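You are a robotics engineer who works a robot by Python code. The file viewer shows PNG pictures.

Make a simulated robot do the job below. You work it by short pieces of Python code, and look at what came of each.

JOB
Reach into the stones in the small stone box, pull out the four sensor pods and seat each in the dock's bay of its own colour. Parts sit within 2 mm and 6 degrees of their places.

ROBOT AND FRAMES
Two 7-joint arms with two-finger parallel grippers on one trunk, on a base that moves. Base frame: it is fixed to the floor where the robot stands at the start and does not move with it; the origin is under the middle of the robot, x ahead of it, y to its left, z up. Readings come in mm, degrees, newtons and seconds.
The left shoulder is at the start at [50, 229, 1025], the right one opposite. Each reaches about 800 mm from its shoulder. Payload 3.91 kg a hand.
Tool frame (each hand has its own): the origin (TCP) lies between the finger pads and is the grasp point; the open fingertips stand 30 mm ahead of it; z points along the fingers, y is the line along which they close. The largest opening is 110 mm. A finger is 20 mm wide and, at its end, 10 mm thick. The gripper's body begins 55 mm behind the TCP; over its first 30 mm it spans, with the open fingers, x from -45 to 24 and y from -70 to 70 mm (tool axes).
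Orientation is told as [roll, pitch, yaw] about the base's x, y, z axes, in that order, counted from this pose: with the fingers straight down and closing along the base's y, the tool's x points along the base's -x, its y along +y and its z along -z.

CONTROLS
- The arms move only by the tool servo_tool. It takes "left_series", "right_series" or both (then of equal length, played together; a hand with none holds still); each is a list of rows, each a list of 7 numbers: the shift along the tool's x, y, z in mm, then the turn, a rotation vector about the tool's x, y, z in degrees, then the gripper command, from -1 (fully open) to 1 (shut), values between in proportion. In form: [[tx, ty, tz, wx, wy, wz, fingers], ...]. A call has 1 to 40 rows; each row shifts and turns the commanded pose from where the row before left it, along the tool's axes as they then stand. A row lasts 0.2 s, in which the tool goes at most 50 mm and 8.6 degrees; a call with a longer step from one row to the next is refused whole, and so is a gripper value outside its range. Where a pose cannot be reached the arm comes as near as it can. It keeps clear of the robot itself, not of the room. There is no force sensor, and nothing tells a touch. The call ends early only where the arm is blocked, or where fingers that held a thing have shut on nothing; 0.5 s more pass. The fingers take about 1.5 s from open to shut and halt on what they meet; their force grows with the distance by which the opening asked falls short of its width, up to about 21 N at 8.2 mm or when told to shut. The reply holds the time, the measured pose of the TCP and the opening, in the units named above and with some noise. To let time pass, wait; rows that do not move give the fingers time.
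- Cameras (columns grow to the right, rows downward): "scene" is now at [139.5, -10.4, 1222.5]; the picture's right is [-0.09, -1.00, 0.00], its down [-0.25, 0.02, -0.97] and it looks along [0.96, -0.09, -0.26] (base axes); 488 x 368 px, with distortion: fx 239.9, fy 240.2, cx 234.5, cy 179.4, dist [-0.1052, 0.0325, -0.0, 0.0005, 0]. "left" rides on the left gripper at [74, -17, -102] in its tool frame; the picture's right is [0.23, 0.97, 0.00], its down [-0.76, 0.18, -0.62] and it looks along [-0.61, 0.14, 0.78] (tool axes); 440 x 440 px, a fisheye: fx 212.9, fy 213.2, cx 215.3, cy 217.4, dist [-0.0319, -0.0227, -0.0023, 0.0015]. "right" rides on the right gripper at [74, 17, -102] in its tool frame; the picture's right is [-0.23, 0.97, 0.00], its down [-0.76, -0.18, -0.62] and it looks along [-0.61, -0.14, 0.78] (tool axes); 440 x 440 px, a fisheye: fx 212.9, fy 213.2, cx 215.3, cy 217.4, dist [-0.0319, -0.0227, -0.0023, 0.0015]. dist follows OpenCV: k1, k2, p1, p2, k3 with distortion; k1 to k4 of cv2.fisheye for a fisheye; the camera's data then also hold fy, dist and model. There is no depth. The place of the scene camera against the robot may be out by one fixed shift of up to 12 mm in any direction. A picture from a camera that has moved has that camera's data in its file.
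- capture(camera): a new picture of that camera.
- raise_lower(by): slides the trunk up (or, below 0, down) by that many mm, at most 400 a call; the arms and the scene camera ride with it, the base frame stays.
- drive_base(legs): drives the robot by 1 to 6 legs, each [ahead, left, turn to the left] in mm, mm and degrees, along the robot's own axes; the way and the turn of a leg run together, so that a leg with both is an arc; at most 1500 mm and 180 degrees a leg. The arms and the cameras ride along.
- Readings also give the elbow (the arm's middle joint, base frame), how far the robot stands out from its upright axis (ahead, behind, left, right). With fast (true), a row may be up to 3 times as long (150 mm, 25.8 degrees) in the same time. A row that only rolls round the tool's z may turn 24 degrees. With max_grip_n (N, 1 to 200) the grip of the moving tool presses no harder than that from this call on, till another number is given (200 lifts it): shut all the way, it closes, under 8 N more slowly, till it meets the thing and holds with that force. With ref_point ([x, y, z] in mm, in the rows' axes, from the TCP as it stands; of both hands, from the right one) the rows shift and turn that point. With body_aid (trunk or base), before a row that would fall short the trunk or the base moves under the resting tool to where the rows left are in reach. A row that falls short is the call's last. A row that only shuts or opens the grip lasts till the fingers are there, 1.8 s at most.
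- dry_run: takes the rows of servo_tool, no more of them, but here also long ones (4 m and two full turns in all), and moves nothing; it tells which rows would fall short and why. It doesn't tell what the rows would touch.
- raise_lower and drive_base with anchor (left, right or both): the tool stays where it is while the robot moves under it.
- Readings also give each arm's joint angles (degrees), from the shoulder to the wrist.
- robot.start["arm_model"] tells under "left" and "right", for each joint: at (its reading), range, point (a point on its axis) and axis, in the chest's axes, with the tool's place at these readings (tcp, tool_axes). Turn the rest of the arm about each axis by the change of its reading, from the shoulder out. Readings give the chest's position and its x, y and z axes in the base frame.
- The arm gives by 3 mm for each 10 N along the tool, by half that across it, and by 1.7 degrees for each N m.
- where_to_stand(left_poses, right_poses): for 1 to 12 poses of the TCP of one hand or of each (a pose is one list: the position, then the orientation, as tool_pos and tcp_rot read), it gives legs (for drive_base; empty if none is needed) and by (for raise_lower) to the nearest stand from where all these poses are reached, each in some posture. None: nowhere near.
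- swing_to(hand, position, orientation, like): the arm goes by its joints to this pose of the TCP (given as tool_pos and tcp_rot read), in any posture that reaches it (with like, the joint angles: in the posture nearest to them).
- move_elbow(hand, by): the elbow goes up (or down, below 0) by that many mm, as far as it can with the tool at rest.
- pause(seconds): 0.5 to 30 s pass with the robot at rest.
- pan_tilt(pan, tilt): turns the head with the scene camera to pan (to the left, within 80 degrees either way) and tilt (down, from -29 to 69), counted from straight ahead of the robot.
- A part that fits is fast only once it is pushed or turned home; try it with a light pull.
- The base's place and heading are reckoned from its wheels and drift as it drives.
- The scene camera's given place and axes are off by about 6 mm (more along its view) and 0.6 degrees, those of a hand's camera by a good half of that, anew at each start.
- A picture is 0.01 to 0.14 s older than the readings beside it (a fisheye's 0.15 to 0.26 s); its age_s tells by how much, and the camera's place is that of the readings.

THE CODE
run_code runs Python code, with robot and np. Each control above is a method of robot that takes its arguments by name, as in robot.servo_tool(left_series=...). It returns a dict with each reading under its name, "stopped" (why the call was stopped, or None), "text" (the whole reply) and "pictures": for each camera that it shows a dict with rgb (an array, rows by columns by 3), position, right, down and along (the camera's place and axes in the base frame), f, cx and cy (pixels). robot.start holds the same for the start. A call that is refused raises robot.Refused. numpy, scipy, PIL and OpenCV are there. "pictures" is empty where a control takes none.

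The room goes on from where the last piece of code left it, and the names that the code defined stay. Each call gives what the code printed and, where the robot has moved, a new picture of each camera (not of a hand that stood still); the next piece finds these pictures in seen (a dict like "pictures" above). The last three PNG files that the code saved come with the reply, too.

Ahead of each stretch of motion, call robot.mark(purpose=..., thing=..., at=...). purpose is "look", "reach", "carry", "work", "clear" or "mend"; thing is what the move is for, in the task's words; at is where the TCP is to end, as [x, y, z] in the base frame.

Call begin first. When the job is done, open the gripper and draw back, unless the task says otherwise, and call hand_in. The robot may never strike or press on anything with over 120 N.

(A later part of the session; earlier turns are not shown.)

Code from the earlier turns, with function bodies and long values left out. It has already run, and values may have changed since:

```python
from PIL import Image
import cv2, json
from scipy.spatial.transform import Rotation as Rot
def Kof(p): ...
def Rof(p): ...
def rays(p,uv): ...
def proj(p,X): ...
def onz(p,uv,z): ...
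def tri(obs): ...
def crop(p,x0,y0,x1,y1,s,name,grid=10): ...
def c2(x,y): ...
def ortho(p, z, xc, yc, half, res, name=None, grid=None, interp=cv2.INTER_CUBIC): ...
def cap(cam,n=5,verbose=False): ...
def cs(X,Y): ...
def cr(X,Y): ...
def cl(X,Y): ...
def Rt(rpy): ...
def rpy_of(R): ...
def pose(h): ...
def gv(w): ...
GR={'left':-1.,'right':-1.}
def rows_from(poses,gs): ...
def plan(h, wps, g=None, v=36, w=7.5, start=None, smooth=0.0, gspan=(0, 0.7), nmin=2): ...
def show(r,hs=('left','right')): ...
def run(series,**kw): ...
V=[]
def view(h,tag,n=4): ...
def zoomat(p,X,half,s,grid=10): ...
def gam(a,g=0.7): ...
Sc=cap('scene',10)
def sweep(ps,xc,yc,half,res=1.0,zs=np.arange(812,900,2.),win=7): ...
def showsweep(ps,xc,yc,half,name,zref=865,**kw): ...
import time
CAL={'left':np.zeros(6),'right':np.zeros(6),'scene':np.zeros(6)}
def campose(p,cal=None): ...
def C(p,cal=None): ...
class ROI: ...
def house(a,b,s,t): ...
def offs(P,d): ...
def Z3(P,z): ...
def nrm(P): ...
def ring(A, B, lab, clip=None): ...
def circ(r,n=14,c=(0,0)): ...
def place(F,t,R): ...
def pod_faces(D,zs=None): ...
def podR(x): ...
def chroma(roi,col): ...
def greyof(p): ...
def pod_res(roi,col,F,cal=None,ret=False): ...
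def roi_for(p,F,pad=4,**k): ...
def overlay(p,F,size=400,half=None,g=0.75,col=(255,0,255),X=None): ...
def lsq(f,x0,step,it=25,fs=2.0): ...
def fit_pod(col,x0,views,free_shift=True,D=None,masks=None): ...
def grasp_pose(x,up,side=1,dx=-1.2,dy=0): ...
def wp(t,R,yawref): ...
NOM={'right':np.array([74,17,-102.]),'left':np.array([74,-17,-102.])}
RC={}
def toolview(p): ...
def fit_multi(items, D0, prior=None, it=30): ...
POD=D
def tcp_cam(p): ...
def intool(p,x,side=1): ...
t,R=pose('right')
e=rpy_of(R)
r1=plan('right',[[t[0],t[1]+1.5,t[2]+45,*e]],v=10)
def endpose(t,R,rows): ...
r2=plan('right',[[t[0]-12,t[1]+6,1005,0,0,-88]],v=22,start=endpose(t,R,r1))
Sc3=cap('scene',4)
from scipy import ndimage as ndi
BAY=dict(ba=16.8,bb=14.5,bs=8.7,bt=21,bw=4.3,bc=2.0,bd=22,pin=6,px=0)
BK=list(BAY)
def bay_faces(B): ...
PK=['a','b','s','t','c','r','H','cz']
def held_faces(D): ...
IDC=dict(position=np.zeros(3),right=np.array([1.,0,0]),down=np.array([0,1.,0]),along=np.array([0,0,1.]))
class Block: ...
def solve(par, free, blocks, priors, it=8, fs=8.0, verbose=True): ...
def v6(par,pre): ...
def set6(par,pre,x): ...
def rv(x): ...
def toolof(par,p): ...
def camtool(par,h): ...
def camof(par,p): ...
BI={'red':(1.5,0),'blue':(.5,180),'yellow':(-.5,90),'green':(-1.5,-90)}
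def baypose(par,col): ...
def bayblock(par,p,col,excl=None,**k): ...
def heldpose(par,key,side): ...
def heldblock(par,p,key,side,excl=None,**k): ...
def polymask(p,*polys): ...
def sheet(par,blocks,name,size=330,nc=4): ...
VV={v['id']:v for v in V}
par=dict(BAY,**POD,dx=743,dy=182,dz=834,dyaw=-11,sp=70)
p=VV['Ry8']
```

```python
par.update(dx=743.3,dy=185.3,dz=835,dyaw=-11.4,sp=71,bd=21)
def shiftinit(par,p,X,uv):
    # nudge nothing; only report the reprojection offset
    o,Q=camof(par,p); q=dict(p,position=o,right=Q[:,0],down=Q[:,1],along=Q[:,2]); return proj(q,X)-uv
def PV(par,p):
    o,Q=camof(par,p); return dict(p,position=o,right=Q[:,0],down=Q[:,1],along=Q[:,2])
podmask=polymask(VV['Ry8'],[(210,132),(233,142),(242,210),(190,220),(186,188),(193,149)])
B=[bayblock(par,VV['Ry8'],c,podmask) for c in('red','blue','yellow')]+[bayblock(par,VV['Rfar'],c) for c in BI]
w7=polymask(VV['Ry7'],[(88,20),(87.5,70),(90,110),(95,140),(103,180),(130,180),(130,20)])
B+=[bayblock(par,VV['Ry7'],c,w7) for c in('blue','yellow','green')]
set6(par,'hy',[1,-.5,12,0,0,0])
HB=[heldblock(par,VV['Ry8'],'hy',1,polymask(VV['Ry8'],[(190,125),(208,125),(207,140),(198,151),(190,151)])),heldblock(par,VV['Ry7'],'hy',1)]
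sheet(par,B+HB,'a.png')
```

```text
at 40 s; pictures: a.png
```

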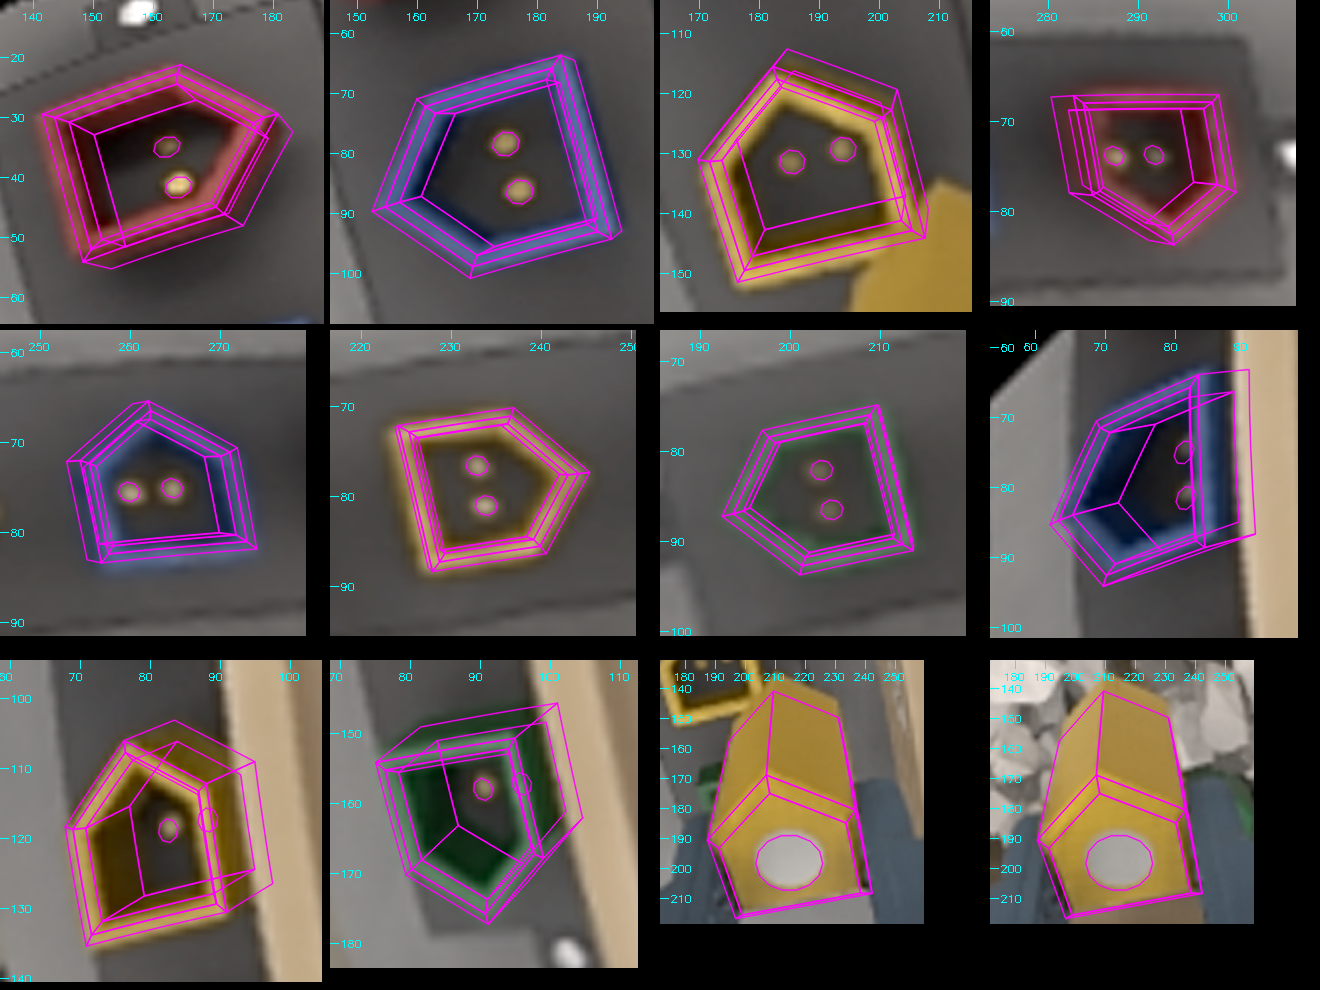

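```python
def mkfree(par,pre,steps):
    for i in range(6): par.setdefault(f'{pre}{i}',0.)
    return {f'{pre}{i}':steps[i//3] for i in range(6)}
def viewprior(q,p):
    e=v6(q,'v'+p['id']+'_')
    if 'hand' not in p: return e/[1,1,1,.15,.15,.15]
    t,R=toolof(q,p)
    return np.r_[e/[.9,.9,.9,.1,.1,.1],(t-p['tcp'])/.9,Rot.from_matrix(R@p['R'].T).as_rotvec(degrees=True)/.1]
def calprior(q,h): return v6(q,'cal'+h)/([2,2,2,.25,.25,.25] if h!='scene' else [5,5,5,.4,.4,.4])
ids=['Ry8','Rfar','Ry7']
par.update(bb=16.5,bs=6.7,bt=19,bc=1.0)
free={k:2. for k in BK+['dx','dy','dz','dyaw','sp']}
for i in ids: free.update(mkfree(par,'v'+i+'_',(2,1)))
free.update(mkfree(par,'calright',(2,1)))
pri=lambda q:np.concatenate([viewprior(q,VV[i]) for i in ids]+[calprior(q,'right'),[(q['bc']-1.2)/.7]])
t0=time.time()
for b in B: b.setup(par)
par,sd=solve(par,free,B,pri,it=5)
for b in B: b.setup(par)
par,sd=solve(par,free,B,pri,it=4)
def pr(keys): print({k:(round(float(par[k]),2),round(float(sd.get(k,0)),2)) for k in keys})
pr(BK+['dx','dy','dz','dyaw','sp']); print([(i,v6(par,'v'+i+'_')) for i in ids],v6(par,'calright'),time.time()-t0)
sheet(par,B,'a.png')
```

```text
it 4 cost 2301.7 rms [('Ry8r', 5.3), ('Ry8b', 3.6), ('Ry8y', 5.8), ('Rfarr', 5.1), ('Rfarb', 4.4), ('Rfary', 7.9), ('Rfarg', 3.6), ('Ry7b', 5.6), ('Ry7y', 7.0), ('Ry7g', 4.2)]
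it 3 cost 2275.0 rms [('Ry8r', 5.3), ('Ry8b', 3.6), ('Ry8y', 5.8), ('Rfarr', 5.2), ('Rfarb', 4.4), ('Rfary', 7.9), ('Rfarg', 3.6), ('Ry7b', 5.3), ('Ry7y', 7.0), ('Ry7g', 4.2)]
{'ba': (15.51, 0.05), 'bb': (15.5, 0.05), 'bs': (6.18, 0.05), 'bt': (18.65, 0.07), 'bw': (5.19, 0.04), 'bc': (1.23, 0.06), 'bd': (22.42, 0.14), 'pin': (5.92, 0.04), 'px': (-0.04, 0.04), 'dx': (742.13, 0.78), 'dy': (186.51, 0.78), 'dz': (834.18, 2.06), 'dyaw': (-11.55, 0.2), 'sp': (72.05, 0.08)}
[('Ry8', array([-0.12, -0.12,  0.49,  0.06,  0.03,  0.1 ])), ('Rfar', array([-0.63,  0.12,  0.42, -0.01,  0.04, -0.06])), ('Ry7', array([-0.88, -0.4 ,  1.14, -0.07, -0.06,  0.03]))] [ 1.49 -1.39 -0.06 -0.21 -0.07 -0.08] 18.09121036529541
at 40 s; pictures: a.png
```

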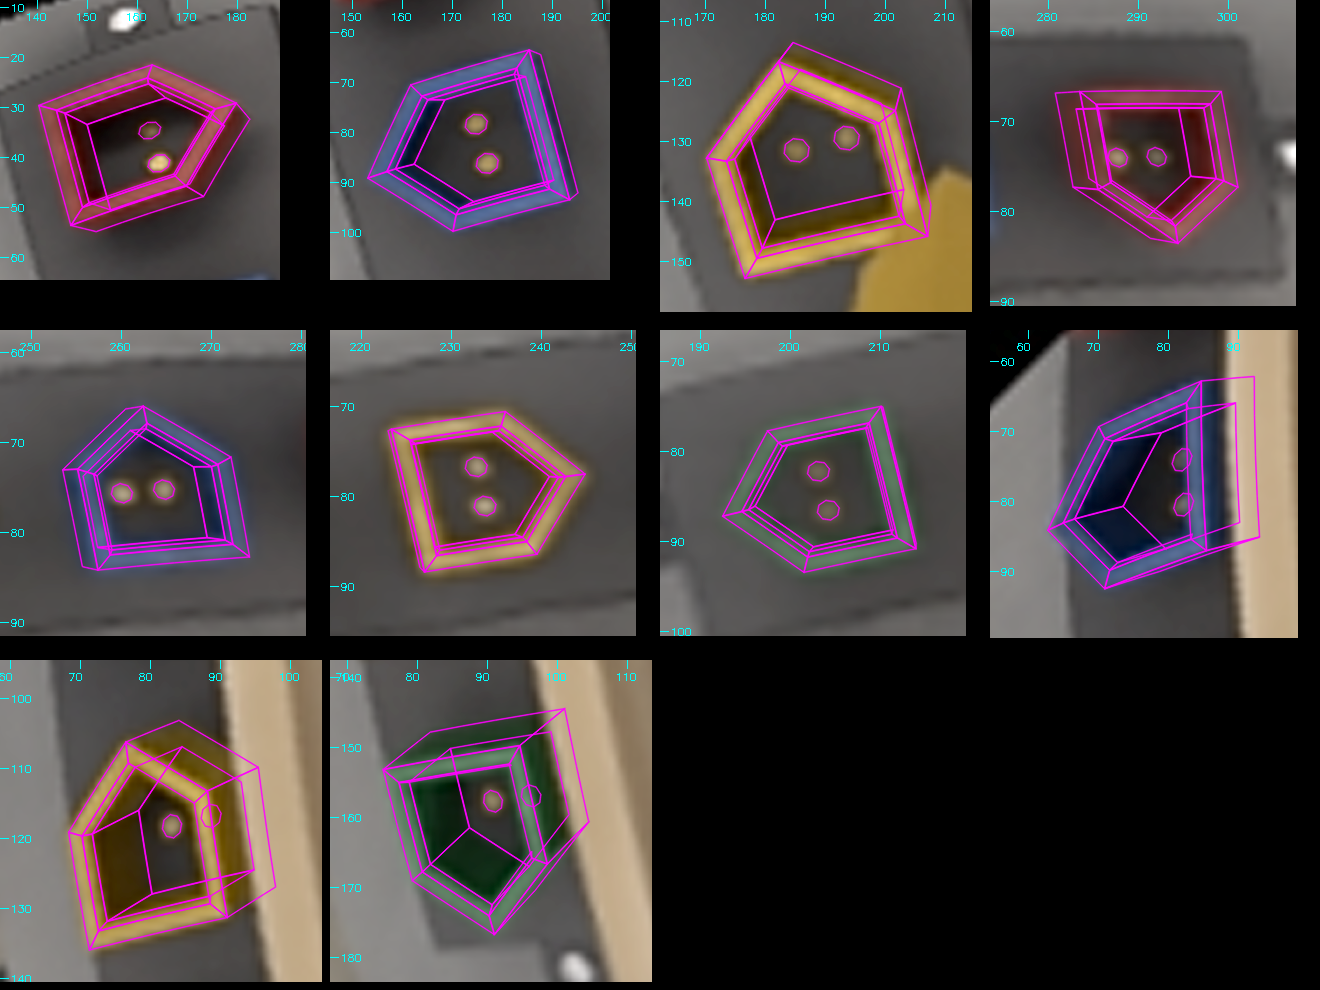

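```python
set6(par,'hy',[1.5,-.3,12,0,2,0]); par['H']=64
free={k:2. for k in PK}; free.update(mkfree(par,'hy',(2,3)))
pri=lambda q:np.array([(q['a']-16)/.1,(q['r']-7)/.1,(q['b']-13.7)/.3,(q['s']-8.3)/.3,(q['t']-20.2)/.3,(q['c']-q['cz'])/.5])
for k in range(2):
    for b in HB: b.setup(par)
    par,sd=solve(par,free,HB,pri,it=6)
pr(list(free))
sheet(par,HB,'a.png',700,2)
```

```text
it 5 cost 2343.3 rms [('Ry8H', 5.4), ('Ry7H', 5.6)]
it 3 cost 2296.2 rms [('Ry8H', 5.3), ('Ry7H', 5.6)]
{'a': (15.74, 0.06), 'b': (13.35, 0.09), 's': (8.39, 0.07), 't': (21.15, 0.11), 'c': (2.16, 0.03), 'r': (7.37, 0.03), 'H': (69.62, 0.54), 'cz': (1.74, 0.11), 'hy0': (2.65, 0.26), 'hy1': (-1.27, 0.06), 'hy2': (13.06, 0.41), 'hy3': (-0.63, 0.04), 'hy4': (0.58, 0.12), 'hy5': (-0.05, 0.08)}
at 40 s; pictures: a.png
```

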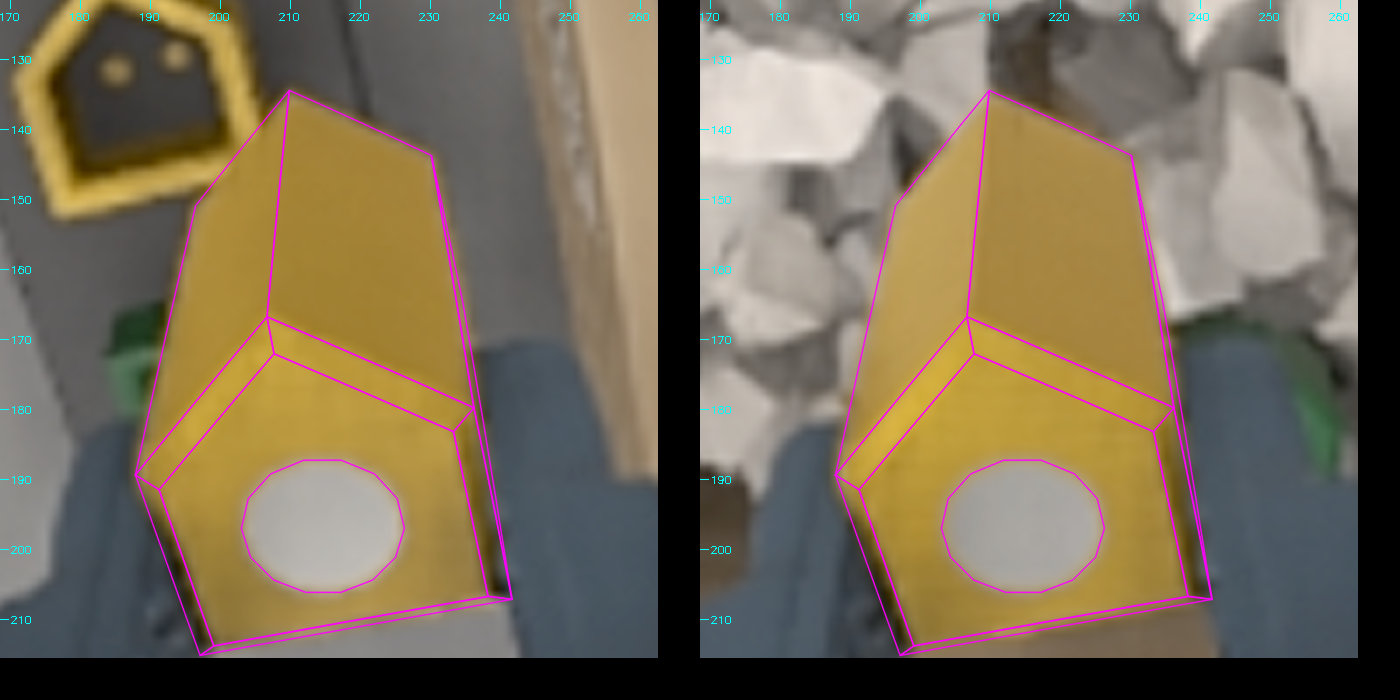

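```python
S8=cap('scene',8); S8['id']='S8'; Sc3['id']='S7'
L8=cap('left',6); t,R=pose('left'); L8.update(hand='left',tcp=t,R=R,id='L8'); VV['L8']=L8
def heldworld(par,p,key,side):
    t,R=toolof(par,p); a,Q=heldpose(par,key,side); return t+R@a,R@Q
X=heldworld(par,VV['Ry8'],'hy',1)[0]-[0,0,15]
a=gam(zoomat(S8,X,28,12)[0]); b=gam(zoomat(L8,X,28,12)[0])
Image.fromarray(np.hstack([a,b])).save('a.png')
crop(L8,40,70,225,255,5,'b.png');
```

```text
at 40 s; pictures: a.png, b.png
```

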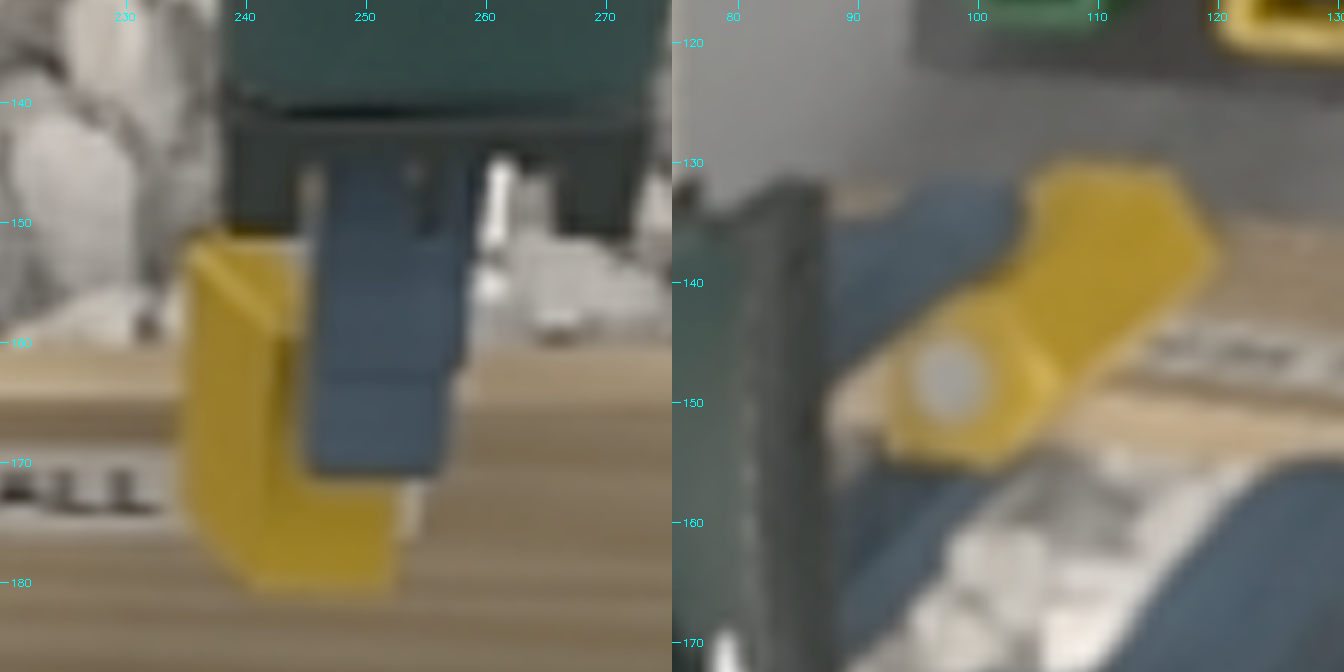

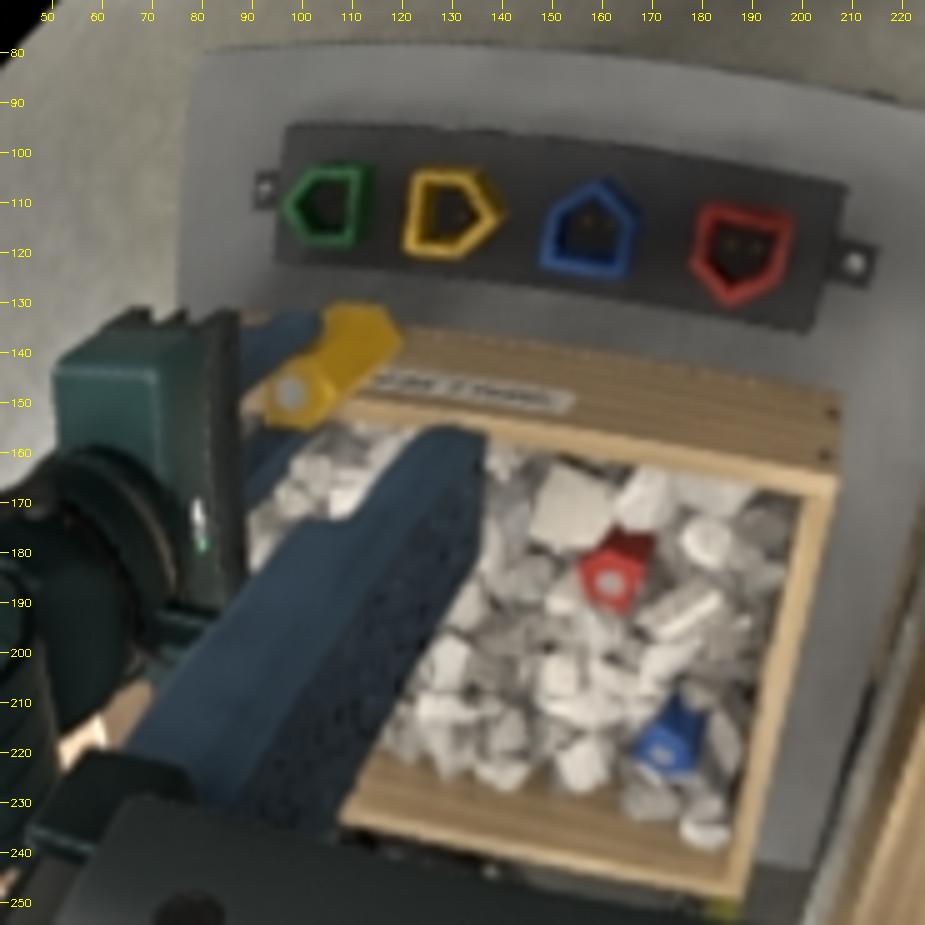

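```python
def extheld(par,p,ph,key,side,excl=None,**k):
    def loc(q):
        o,Q=camof(q,p); t,R=heldworld(q,ph,key,side); return Q.T@(t-o),Q.T@R,[q[x] for x in PK]
    return Block(p,loc,held_faces,PK,par,excl,name=p['id']+'X',**k)
nose=polymask(S8,[(212,250),(216,228),(226,216),(240,212),(254,216),(264,230),(272,250)])
BS=[bayblock(par,S8,c,nose) for c in('red','blue','green')]; BL=[bayblock(par,L8,c) for c in BI]
fr={**mkfree(par,'calscene',(4,1)),**mkfree(par,'calleft',(2,1)),**mkfree(par,'vL8_',(2,1))}
def ptres(q,p,X,uv,s=.3): return ((proj(PV(q,p),X)-np.array(uv))/s).ravel()
def bayc(q,c,i): 
    t,R=baypose(q,c); O=offs(house(q['ba'],q['bb'],q['bs'],q['bt']),q['bw']); return t+R@np.r_[O[i],0]
pri=lambda q:np.concatenate([viewprior(q,L8),calprior(q,'left'),calprior(q,'scene'),ptres(q,S8,[bayc(q,'red',2),bayc(q,'green',2)],[cs(252,726)[1],cs(920,798)[1]]),ptres(q,L8,[bayc(q,'red',2),bayc(q,'green',2)],[cl(758,277)[1],cl(219,156)[1]])])
par,sd=solve(par,fr,[],pri,it=5)
for b in BS+BL: b.setup(par)
pri=lambda q:np.concatenate([viewprior(q,L8),calprior(q,'left'),calprior(q,'scene')])
par,sd=solve(par,fr,BS+BL,pri,it=4)
print(v6(par,'calscene'),v6(par,'calleft'),v6(par,'vL8_'))
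XB=[extheld(par,S8,VV['Ry8'],'hy',1,polymask(S8,[(243,140),(243,172),(258,172),(262,140)],[(237,140),(237,151),(250,151),(250,140)])),extheld(par,L8,VV['Ry8'],'hy',1,polymask(L8,[(105,129),(105,138),(93,147),(85,147),(85,129)]))]
sheet(par,BS+BL+XB,'a.png',400,3)
```

```text
it 2 cost 11.4 rms []
it 3 cost 870.6 rms [('S8r', 4.3), ('S8b', 6.2), ('S8g', 6.3), ('L8r', 3.2), ('L8b', 2.6), ('L8y', 5.6), ('L8g', 3.4)]
[ 3.06 -1.88 -3.17  0.05  0.12  0.06] [-3.13 -0.88  4.79 -0.28 -0.25 -0.21] [ 0.18  0.25 -0.45  0.03 -0.03  0.02]
at 40 s; pictures: a.png
```

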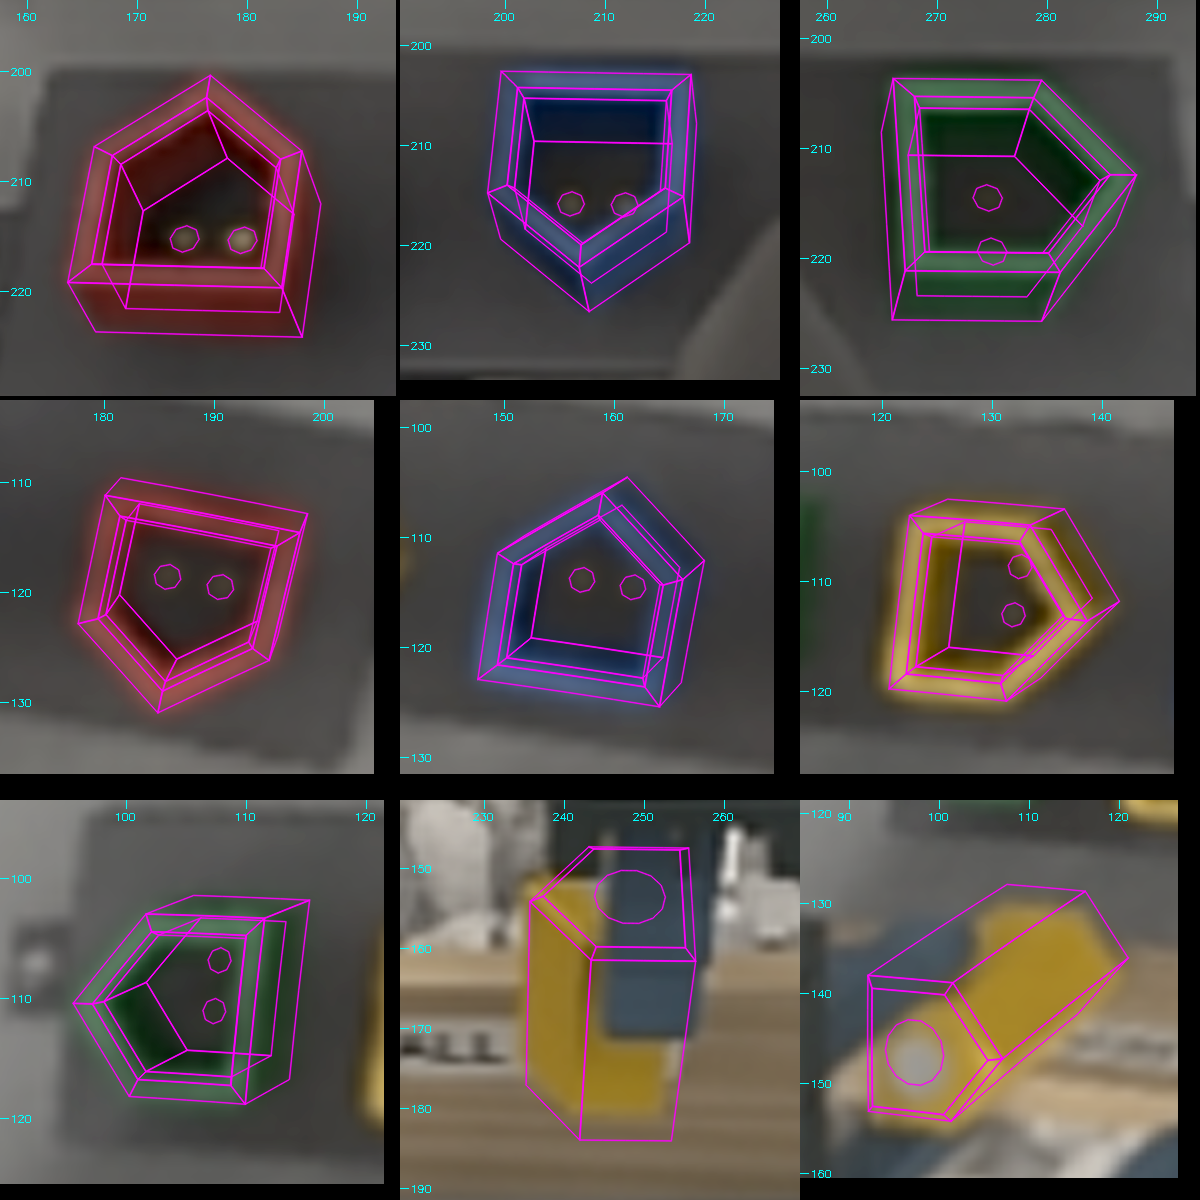

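```python
o,_=camtool(par,'right'); e=v6(par,'hy'); k=15/par['a']; e[:3]=o+(e[:3]-o)*k; set6(par,'hy',e)
for x in PK: par[x]*=k
par['H']=64
ids=['Ry8','Rfar','Ry7','L8']
free={k:2. for k in BK+PK+['dx','dy','dz','dyaw','sp']}
for i in ids: free.update(mkfree(par,'v'+i+'_',(2,1)))
for n in('calright','calleft','calscene'): free.update(mkfree(par,n,(2,1)))
free.update(mkfree(par,'hy',(2,3)))
def pri(q):
    return np.concatenate([viewprior(q,VV[i]) for i in ids]+[calprior(q,h) for h in('right','left','scene')]+[[(q['bc']-1.2)/.7,(q['c']-q['cz'])/.5,q['hy1']/.3,q['hy3']/.5,q['hy5']/.5],ptres(q,L8,heldworld(q,VV['Ry8'],'hy',1)[0],(97.6,148.2),.3)])
ALL=B+HB+BS+BL+XB
t0=time.time()
for k in range(2):
    for b in ALL: b.setup(par)
    par,sd=solve(par,free,ALL,pri,it=4)
pr(PK+[f'hy{i}' for i in range(6)]);pr(BK+['dx','dy','dz','dyaw','sp']); print([(i,v6(par,'v'+i+'_')) for i in ids],[v6(par,'cal'+h) for h in('right','left','scene')],time.time()-t0)
sheet(par,HB[:1]+XB,'a.png',500,3)
```

```text
it 2 cost 5962.6 rms [('Ry8r', 5.3), ('Ry8b', 3.7), ('Ry8y', 5.8), ('Rfarr', 5.2), ('Rfarb', 4.4), ('Rfary', 7.9), ('Rfarg', 3.6), ('Ry7b', 5.3), ('Ry7y', 6.9), ('Ry7g', 4.2), ('Ry8H', 5.3), ('Ry7H', 5.5), ('S8r', 4.5), ('S8b', 7.3), ('S8g', 6.3), ('L8r', 3.2), ('L8b', 2.6), ('L8y', 5.9), ('L8g', 4.0), ('S8X', 9.2), ('L8X', 6.7)]
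it 0 cost 6036.5 rms [('Ry8r', 5.3), ('Ry8b', 3.7), ('Ry8y', 5.8), ('Rfarr', 5.2), ('Rfarb', 4.4), ('Rfary', 7.9), ('Rfarg', 3.7), ('Ry7b', 5.3), ('Ry7y', 6.9), ('Ry7g', 4.2), ('Ry8H', 5.3), ('Ry7H', 5.7), ('S8r', 4.5), ('S8b', 7.5), ('S8g', 6.4), ('L8r', 3.2), ('L8b', 2.6), ('L8y', 5.9), ('L8g', 4.1), ('S8X', 9.2), ('L8X', 6.4)]
{'a': (14.98, 0.04), 'b': (12.66, 0.08), 's': (8.2, 0.07), 't': (20.35, 0.09), 'c': (1.98, 0.03), 'r': (7.08, 0.03), 'H': (65.59, 0.28), 'cz': (1.47, 0.1), 'hy0': (6.05, 0.72), 'hy1': (-0.11, 0.28), 'hy2': (6.61, 1.45), 'hy3': (-0.7, 0.08), 'hy4': (0.72, 0.11), 'hy5': (0.02, 0.16)}
{'ba': (15.49, 0.05), 'bb': (15.5, 0.05), 'bs': (6.18, 0.05), 'bt': (18.64, 0.06), 'bw': (5.19, 0.04), 'bc': (1.2, 0.05), 'bd': (22.4, 0.12), 'pin': (5.91, 0.04), 'px': (-0.04, 0.04), 'dx': (742.35, 0.53), 'dy': (186.84, 0.69), 'dz': (835.83, 1.46), 'dyaw': (-11.59, 0.14), 'sp': (72.04, 0.06)}
[('Ry8', array([-0.36,  0.05,  0.57,  0.07,  0.02,  0.09])), ('Rfar', array([-0.5 ,  0.13,  0.47, -0.  ,  0.03, -0.06])), ('Ry7', array([-1.12, -0.39,  1.21, -0.07, -0.06,  0.03])), ('L8', array([ 0.07,  0.2 , -0.21,  0.04, -0.04,  0.02]))] [array([ 1.79, -0.87, -1.54, -0.19, -0.1 , -0.04]), array([-2.66, -1.57,  3.24, -0.4 , -0.34, -0.17]), array([ 5.48,  0.14, -0.55, -0.08,  0.39, -0.06])] 16.21783208847046
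at 40 s; pictures: a.png
```

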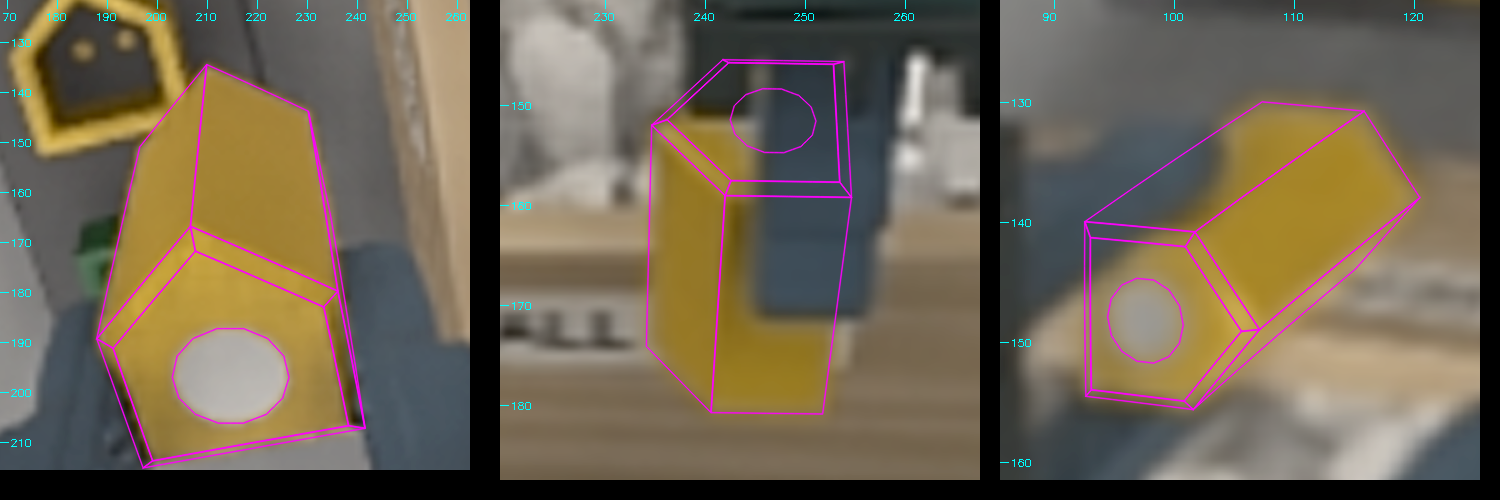

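```python
def podoff(q): return -((q['bb']-q['b'])+(q['t']-q['bt']))/2-0.07
def seat_tool(q,col,key,side,gap):
    # tool pose with pod bottom 'gap' above the rim
    t,R=baypose(q,col); tp=t+R@[podoff(q),0,gap+q['H']]; a,Q=heldpose(q,key,side); Rtool=R@Q.T
    return tp-Rtool@a,Rtool
print(podoff(par))
t1,R=seat_tool(par,'yellow','hy',1,35); t2,_=seat_tool(par,'yellow','hy',1,6); print(wp(t2,R,-100))
run({'right':plan('right',[wp(t1,R,-100),wp(t2,R,-100)],v=18,smooth=.8,start=toolof(par,VV['Ry8']))})
def view2(h,tag,n=4):
    p=view(h,tag,n); p['id']=h[0].upper()+tag; VV[p['id']]=p; return p
p=view2('right','y9'); S9=cap('scene',4); S9['id']='S9'; L9=dict(L8,rgb=cap('left',4)['rgb'])
Image.fromarray(gam(crop(p,120,10,310,230,5,None,10))).save('a.png')
```

```text
-2.3436208491872352
[np.float64(733.6347187453191), np.float64(143.3796616382886), np.float64(914.1122296164931), np.float64(-0.7044518992295985), np.float64(-0.7149496573651921), np.float64(-101.57066931303423)]
t 41.8 stopped None chest [394.1, 233.6, 1164.6]
right [731.4, 146.6, 913.0] [-0.7, -0.6, -101.5] w 29.6 q [101.3, 16.4, -113.1, 113.0, -86.5, 68.1, 4.3] elbow [678.6, -125.1, 1217.1]
at 43 s; pictures: scene, right, a.png
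```

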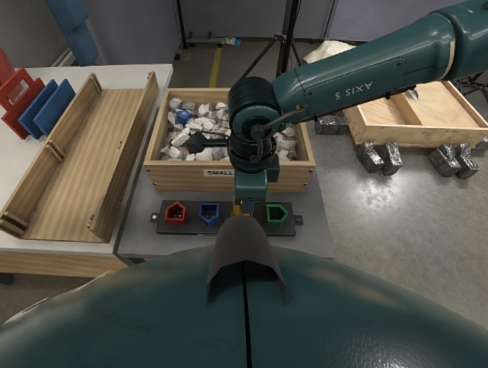

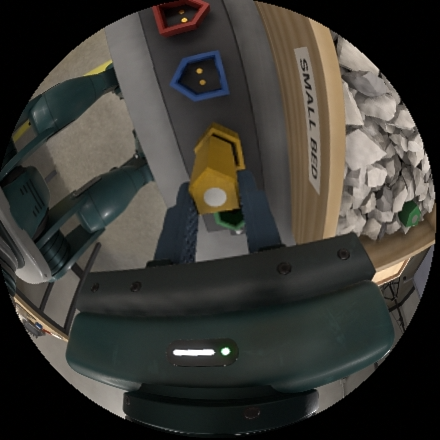

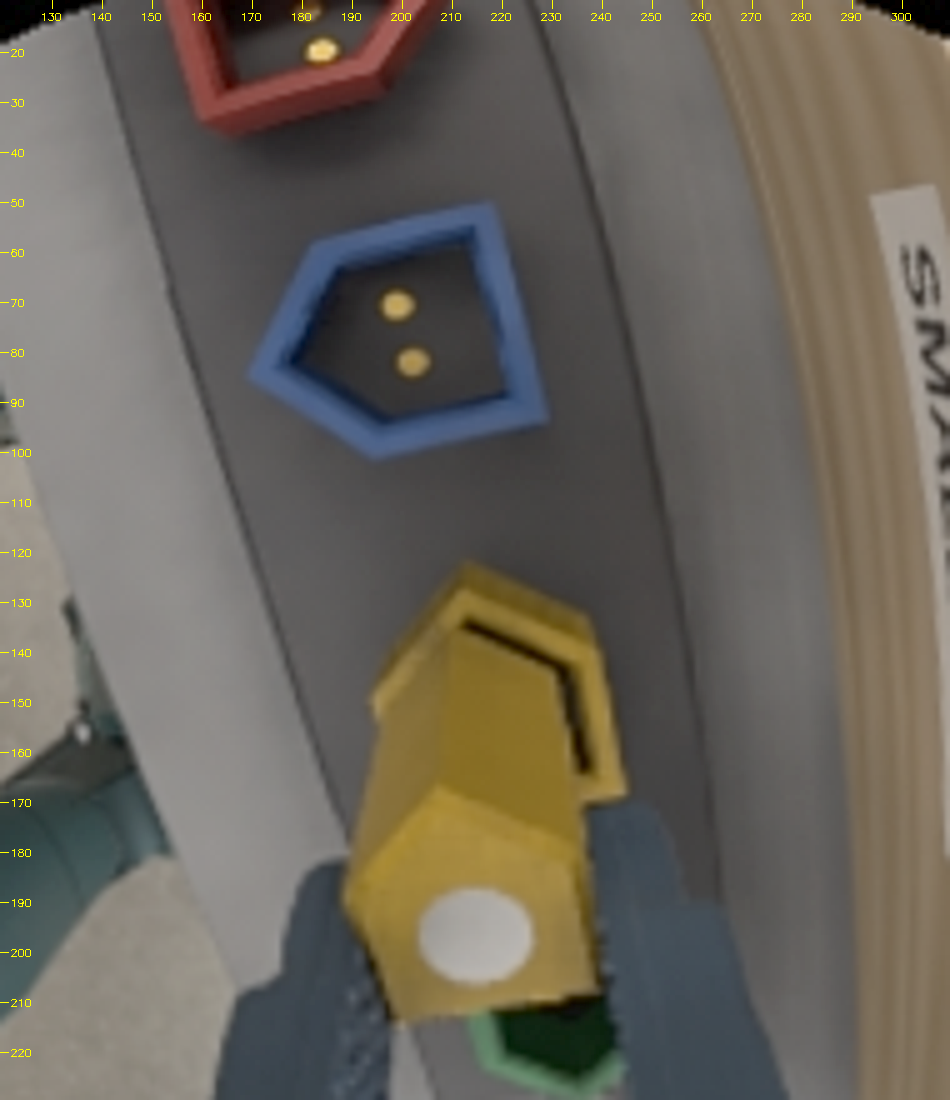

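```python
def silmask(p,F,dil=2):
    q=dict(p,**IDC); uv=proj(q,np.vstack([f[1] for f in F])); m=np.zeros(p['rgb'].shape[:2],np.uint8)
    cv2.fillConvexPoly(m,cv2.convexHull((uv*16).round().astype(np.int32)),1,8,4)
    return ndi.distance_transform_edt(m==0)<=dil
def heldmask(par,p,key,side,dil=2):
    o,Q=camtool(par,p['hand']); t,R=heldpose(par,key,side)
    return silmask(p,place(held_faces(par),Q.T@(t-o),Q.T@R),dil)
def fingermask(par,p,dil=3):
    o,Q=camtool(par,p['hand']); m=0; w=p['w']/2
    for sg in(1,-1):
        for (th,z0,z1) in((10,30,-50),(18,0,-50)):
            P=np.array([[x,sg*y,z] for x in(-10,10) for y in(w,w+th) for z in(z0,z1)],float)
            m=m|silmask(p,[(0,(P-o)@Q)],dil)
    return m>0
vv,uu=np.mgrid[0:440,0:440]; EDGE=np.hypot(uu-215.3,vv-217.4)>213
p=VV['Ry9']; ex=heldmask(par,p,'hy',1)|fingermask(par,p)|EDGE
B9=[bayblock(par,p,c,ex) for c in('red','blue','yellow')]
fr=mkfree(par,'vRy9_',(2,1))
for k in range(2):
    for b in B9: b.setup(par)
    par,sd=solve(par,fr,B9,lambda q:viewprior(q,p),it=5)
def poderr(q,p,col,key,side):
    t,R=heldworld(q,p,key,side); tb,Rb=baypose(q,col); bot=t+R@[-podoff(q),0,-q['H']]
    return Rb.T@(bot-tb),Rot.from_matrix(Rb.T@R).as_rotvec(degrees=True)
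print(v6(par,'vRy9_'),toolof(par,p)[0],poderr(par,p,'yellow','hy',1))
ids=['Ry8','Rfar','Ry7','L8','Ry9']; free.update(fr); ALL+=B9
for b in B9: b.setup(par)
par,sd=solve(par,free,ALL,pri,it=4)
pr(PK+[f'hy{i}' for i in range(6)]);pr(BK+['dx','dy','dz','dyaw','sp']); print([(i,v6(par,'v'+i+'_')) for i in ids],[v6(par,'cal'+h) for h in('right','left','scene')])
print(toolof(par,p)[0],poderr(par,p,'yellow','hy',1))
sheet(par,B9+[extheld(par,L9,p,'hy',1),extheld(par,S9,p,'hy',1),heldblock(par,p,'hy',1)],'a.png',500,3)
```

```text
it 2 cost 1182.4 rms [('Ry9r', 6.1), ('Ry9b', 3.9), ('Ry9y', 4.1)]
it 0 cost 1191.3 rms [('Ry9r', 6.1), ('Ry9b', 3.9), ('Ry9y', 4.2)]
[-0.44  0.6   0.13 -0.12 -0.01  0.  ] [731.31 146.11 912.64] (array([2.31, 2.8 , 4.54]), array([-0.03, -0.08,  0.11]))
it 2 cost 7200.7 rms [('Ry8r', 5.3), ('Ry8b', 3.6), ('Ry8y', 5.8), ('Rfarr', 5.2), ('Rfarb', 4.4), ('Rfary', 7.9), ('Rfarg', 3.7), ('Ry7b', 5.3), ('Ry7y', 7.0), ('Ry7g', 4.2), ('Ry8H', 5.3), ('Ry7H', 5.7), ('S8r', 4.5), ('S8b', 7.5), ('S8g', 6.4), ('L8r', 3.2), ('L8b', 2.6), ('L8y', 5.9), ('L8g', 4.0), ('S8X', 9.2), ('L8X', 6.4), ('Ry9r', 6.0), ('Ry9b', 3.8), ('Ry9y', 4.1)]
{'a': (15.03, 0.04), 'b': (12.69, 0.07), 's': (8.27, 0.07), 't': (20.47, 0.09), 'c': (1.97, 0.03), 'r': (7.11, 0.03), 'H': (65.67, 0.28), 'cz': (1.44, 0.1), 'hy0': (6.07, 0.67), 'hy1': (-0.12, 0.27), 'hy2': (6.33, 1.45), 'hy3': (-0.78, 0.07), 'hy4': (0.7, 0.11), 'hy5': (0.04, 0.15)}
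{'ba': (15.46, 0.03), 'bb': (15.49, 0.04), 'bs': (6.24, 0.04), 'bt': (18.61, 0.05), 'bw': (5.2, 0.03), 'bc': (1.35, 0.04), 'bd': (22.48, 0.11), 'pin': (5.89, 0.02), 'px': (-0.03, 0.02), 'dx': (742.61, 0.45), 'dy': (187.05, 0.64), 'dz': (836.29, 1.45), 'dyaw': (-11.61, 0.13), 'sp': (72.13, 0.06)}
[('Ry8', array([-0.24,  0.1 ,  0.61,  0.09,  0.02,  0.1 ])), ('Rfar', array([-0.53, -0.01,  0.52, -0.01,  0.03, -0.07])), ('Ry7', array([-0.93, -0.43,  1.31, -0.05, -0.07,  0.04])), ('L8', array([ 0.04,  0.27, -0.16,  0.03, -0.04,  0.02])), ('Ry9', array([-0.34,  0.61,  0.07, -0.09,  0.01, -0.02]))] [array([ 2.27, -0.89, -2.25, -0.24, -0.16, -0.03]), array([-2.14, -1.1 ,  2.78, -0.38, -0.41, -0.18]), array([ 5.47,  0.63,  0.19, -0.1 ,  0.38, -0.09])]
[731.41 146.12 912.59] (array([2.21, 2.85, 4.24]), array([-0.09, -0.09,  0.08]))
at 43 s; pictures: a.png
```

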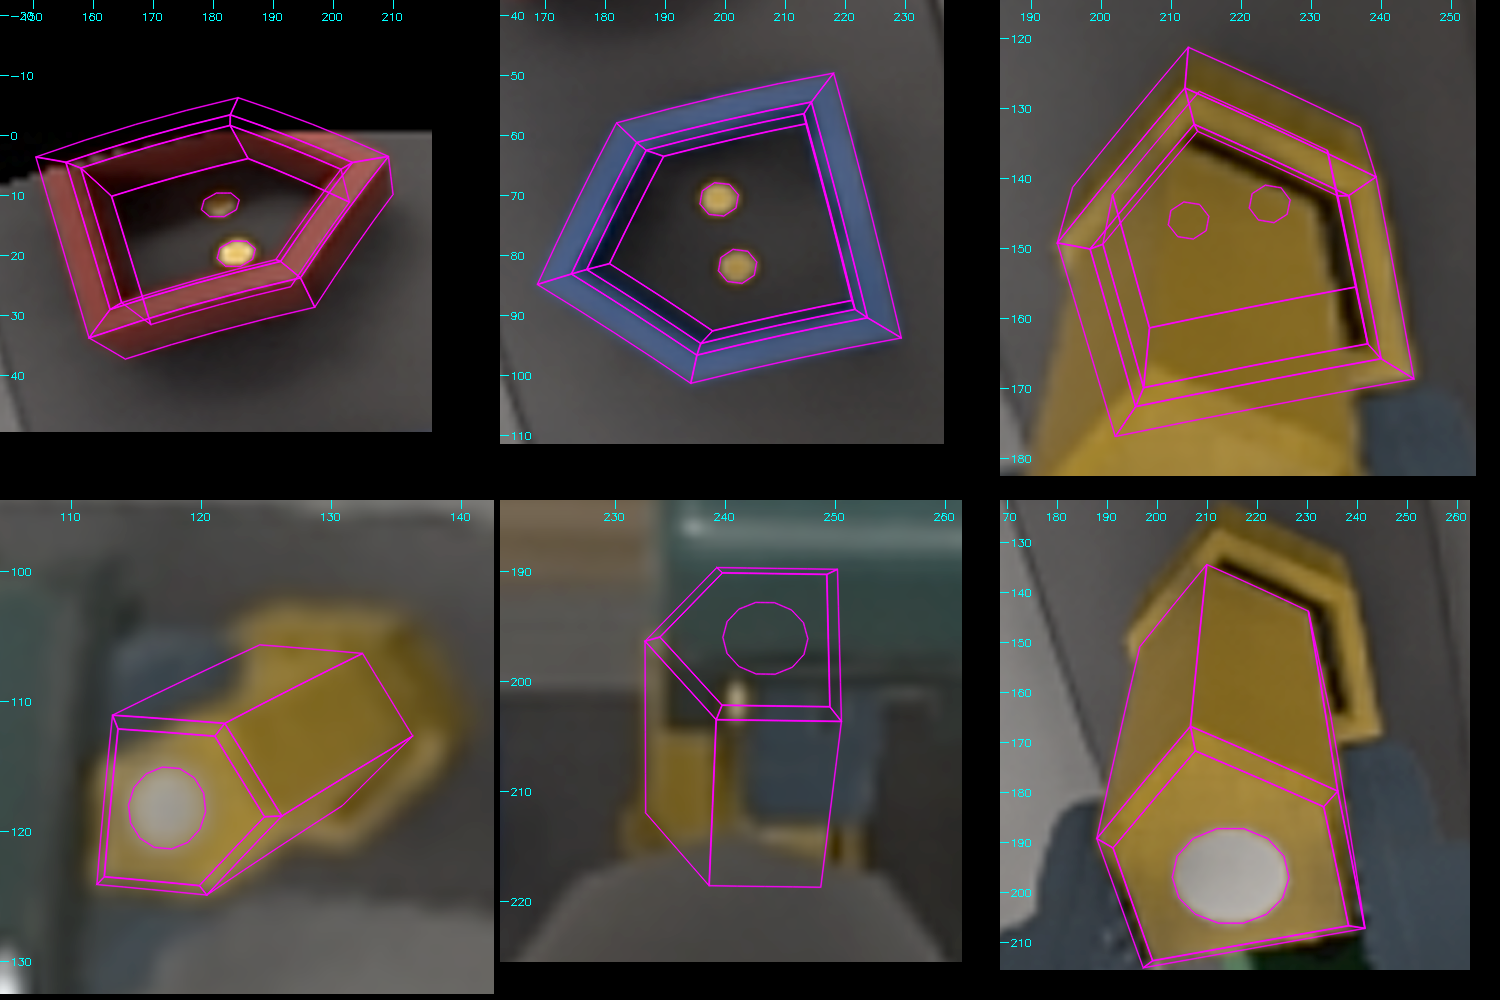

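```python
def locate(h,tag,cols,key=None,side=1,extra=None,n=3):
    global par,sd
    p=view2(h,tag,n); ex=fingermask(par,p)|EDGE
    if key: ex=ex|heldmask(par,p,key,side)
    for c in SEATED:
        o,Q=camof(par,p); t,R=baypose(par,c); t=t+R@[podoff(par),0,par['H']-par['bd']]
        ex=ex|silmask(p,place(held_faces(dict(par,H=par['H']-par['bd'])),Q.T@(t-o),Q.T@R),4)
    if extra is not None: ex=ex|extra
    Bs=[bayblock(par,p,c,ex) for c in cols]; fr=mkfree(par,'v'+p['id']+'_',(2,1))
    for k in range(2):
        for b in Bs: b.setup(par)
        par,sd=solve(par,fr,Bs,lambda q:viewprior(q,p),it=6,verbose=k==1)
    return p,Bs
SEATED=[]
t2,R=seat_tool(par,'yellow','hy',1,2.5); print(t2)
run({'right':plan('right',[wp(t2,R,-100)],v=3,start=toolof(par,VV['Ry9']))})
p,Bs=locate('right','y10',['red','blue','yellow'],'hy')
print(toolof(par,p)[0],poderr(par,p,'yellow','hy',1))
Image.fromarray(gam(crop(p,170,105,270,225,8,None,10))).save('a.png')
```

```text
[733.87 143.47 910.86]
t 43.8 stopped None chest [394.1, 233.5, 1164.6]
right [732.8, 141.5, 910.2] [-0.7, -0.6, -101.5] w 29.6 q [101.1, 17.1, -113.5, 112.9, -86.9, 67.9, 3.6] elbow [682.5, -129.1, 1215.9]
it 1 cost 1267.6 rms [('Ry10r', 6.1), ('Ry10b', 4.2), ('Ry10y', 4.6)]
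[733.37 141.84 909.94] (array([-1.63,  0.02,  1.58]), array([-0.12, -0.06,  0.07]))
at 44 s; pictures: scene, right, a.png
```

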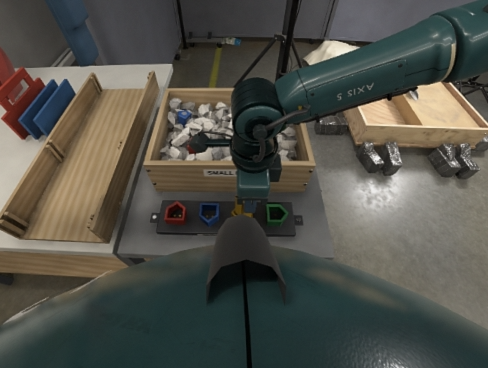

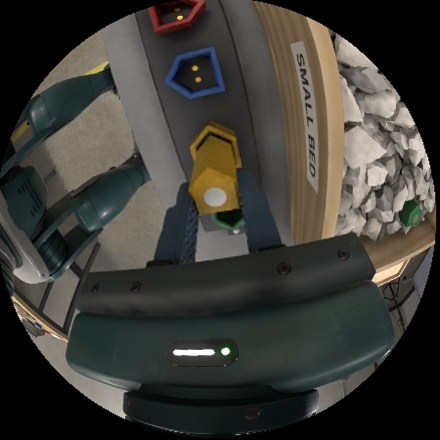

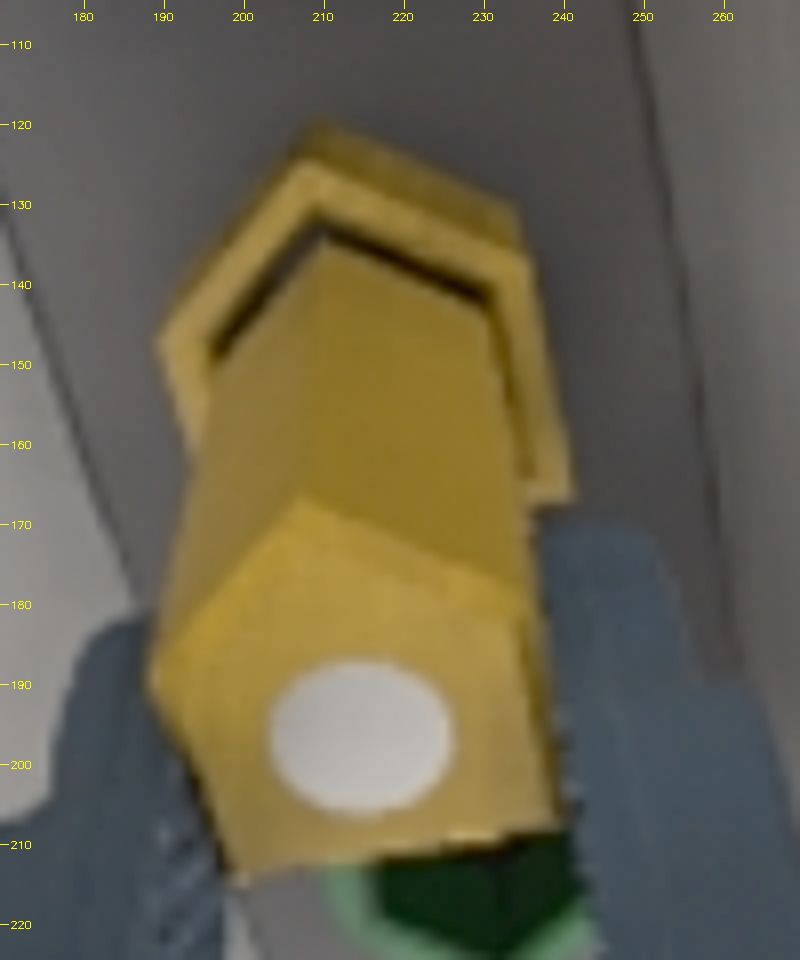

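```python
def rel(h,steps,g=None):
    # base-frame shifts, one per row
    _,R=pose(h); return [[*map(float,R.T@np.array(s,float)),0,0,0,GR[h] if g is None else g] for s in steps]
_,Rb=baypose(par,'yellow')
run({'right':rel('right',[Rb@[1.0,0,-.3],[0,0,-1.5],[0,0,-2],[0,0,-2],[0,0,-2]])})
p,Bs=locate('right','y11',['red','blue','yellow'],'hy')
print(toolof(par,p)[0],poderr(par,p,'yellow','hy',1))
Image.fromarray(gam(crop(p,170,105,270,225,8,None,10))).save('a.png')
```

```text
t 45.6 stopped None chest [394.8, 233.3, 1164.6]
right [734.0, 142.1, 902.5] [-0.7, -0.6, -101.5] w 29.6 q [100.9, 16.2, -115.0, 112.3, -87.4, 66.4, 3.8] elbow [682.6, -124.8, 1212.3]
it 0 cost 1285.3 rms [('Ry11r', 6.1), ('Ry11b', 4.2), ('Ry11y', 4.8)]
[734.08 142.84 901.83] (array([-0.49, -0.41, -6.52]), array([-0.07, -0.07,  0.07]))
at 46 s; pictures: scene, right, a.png
```

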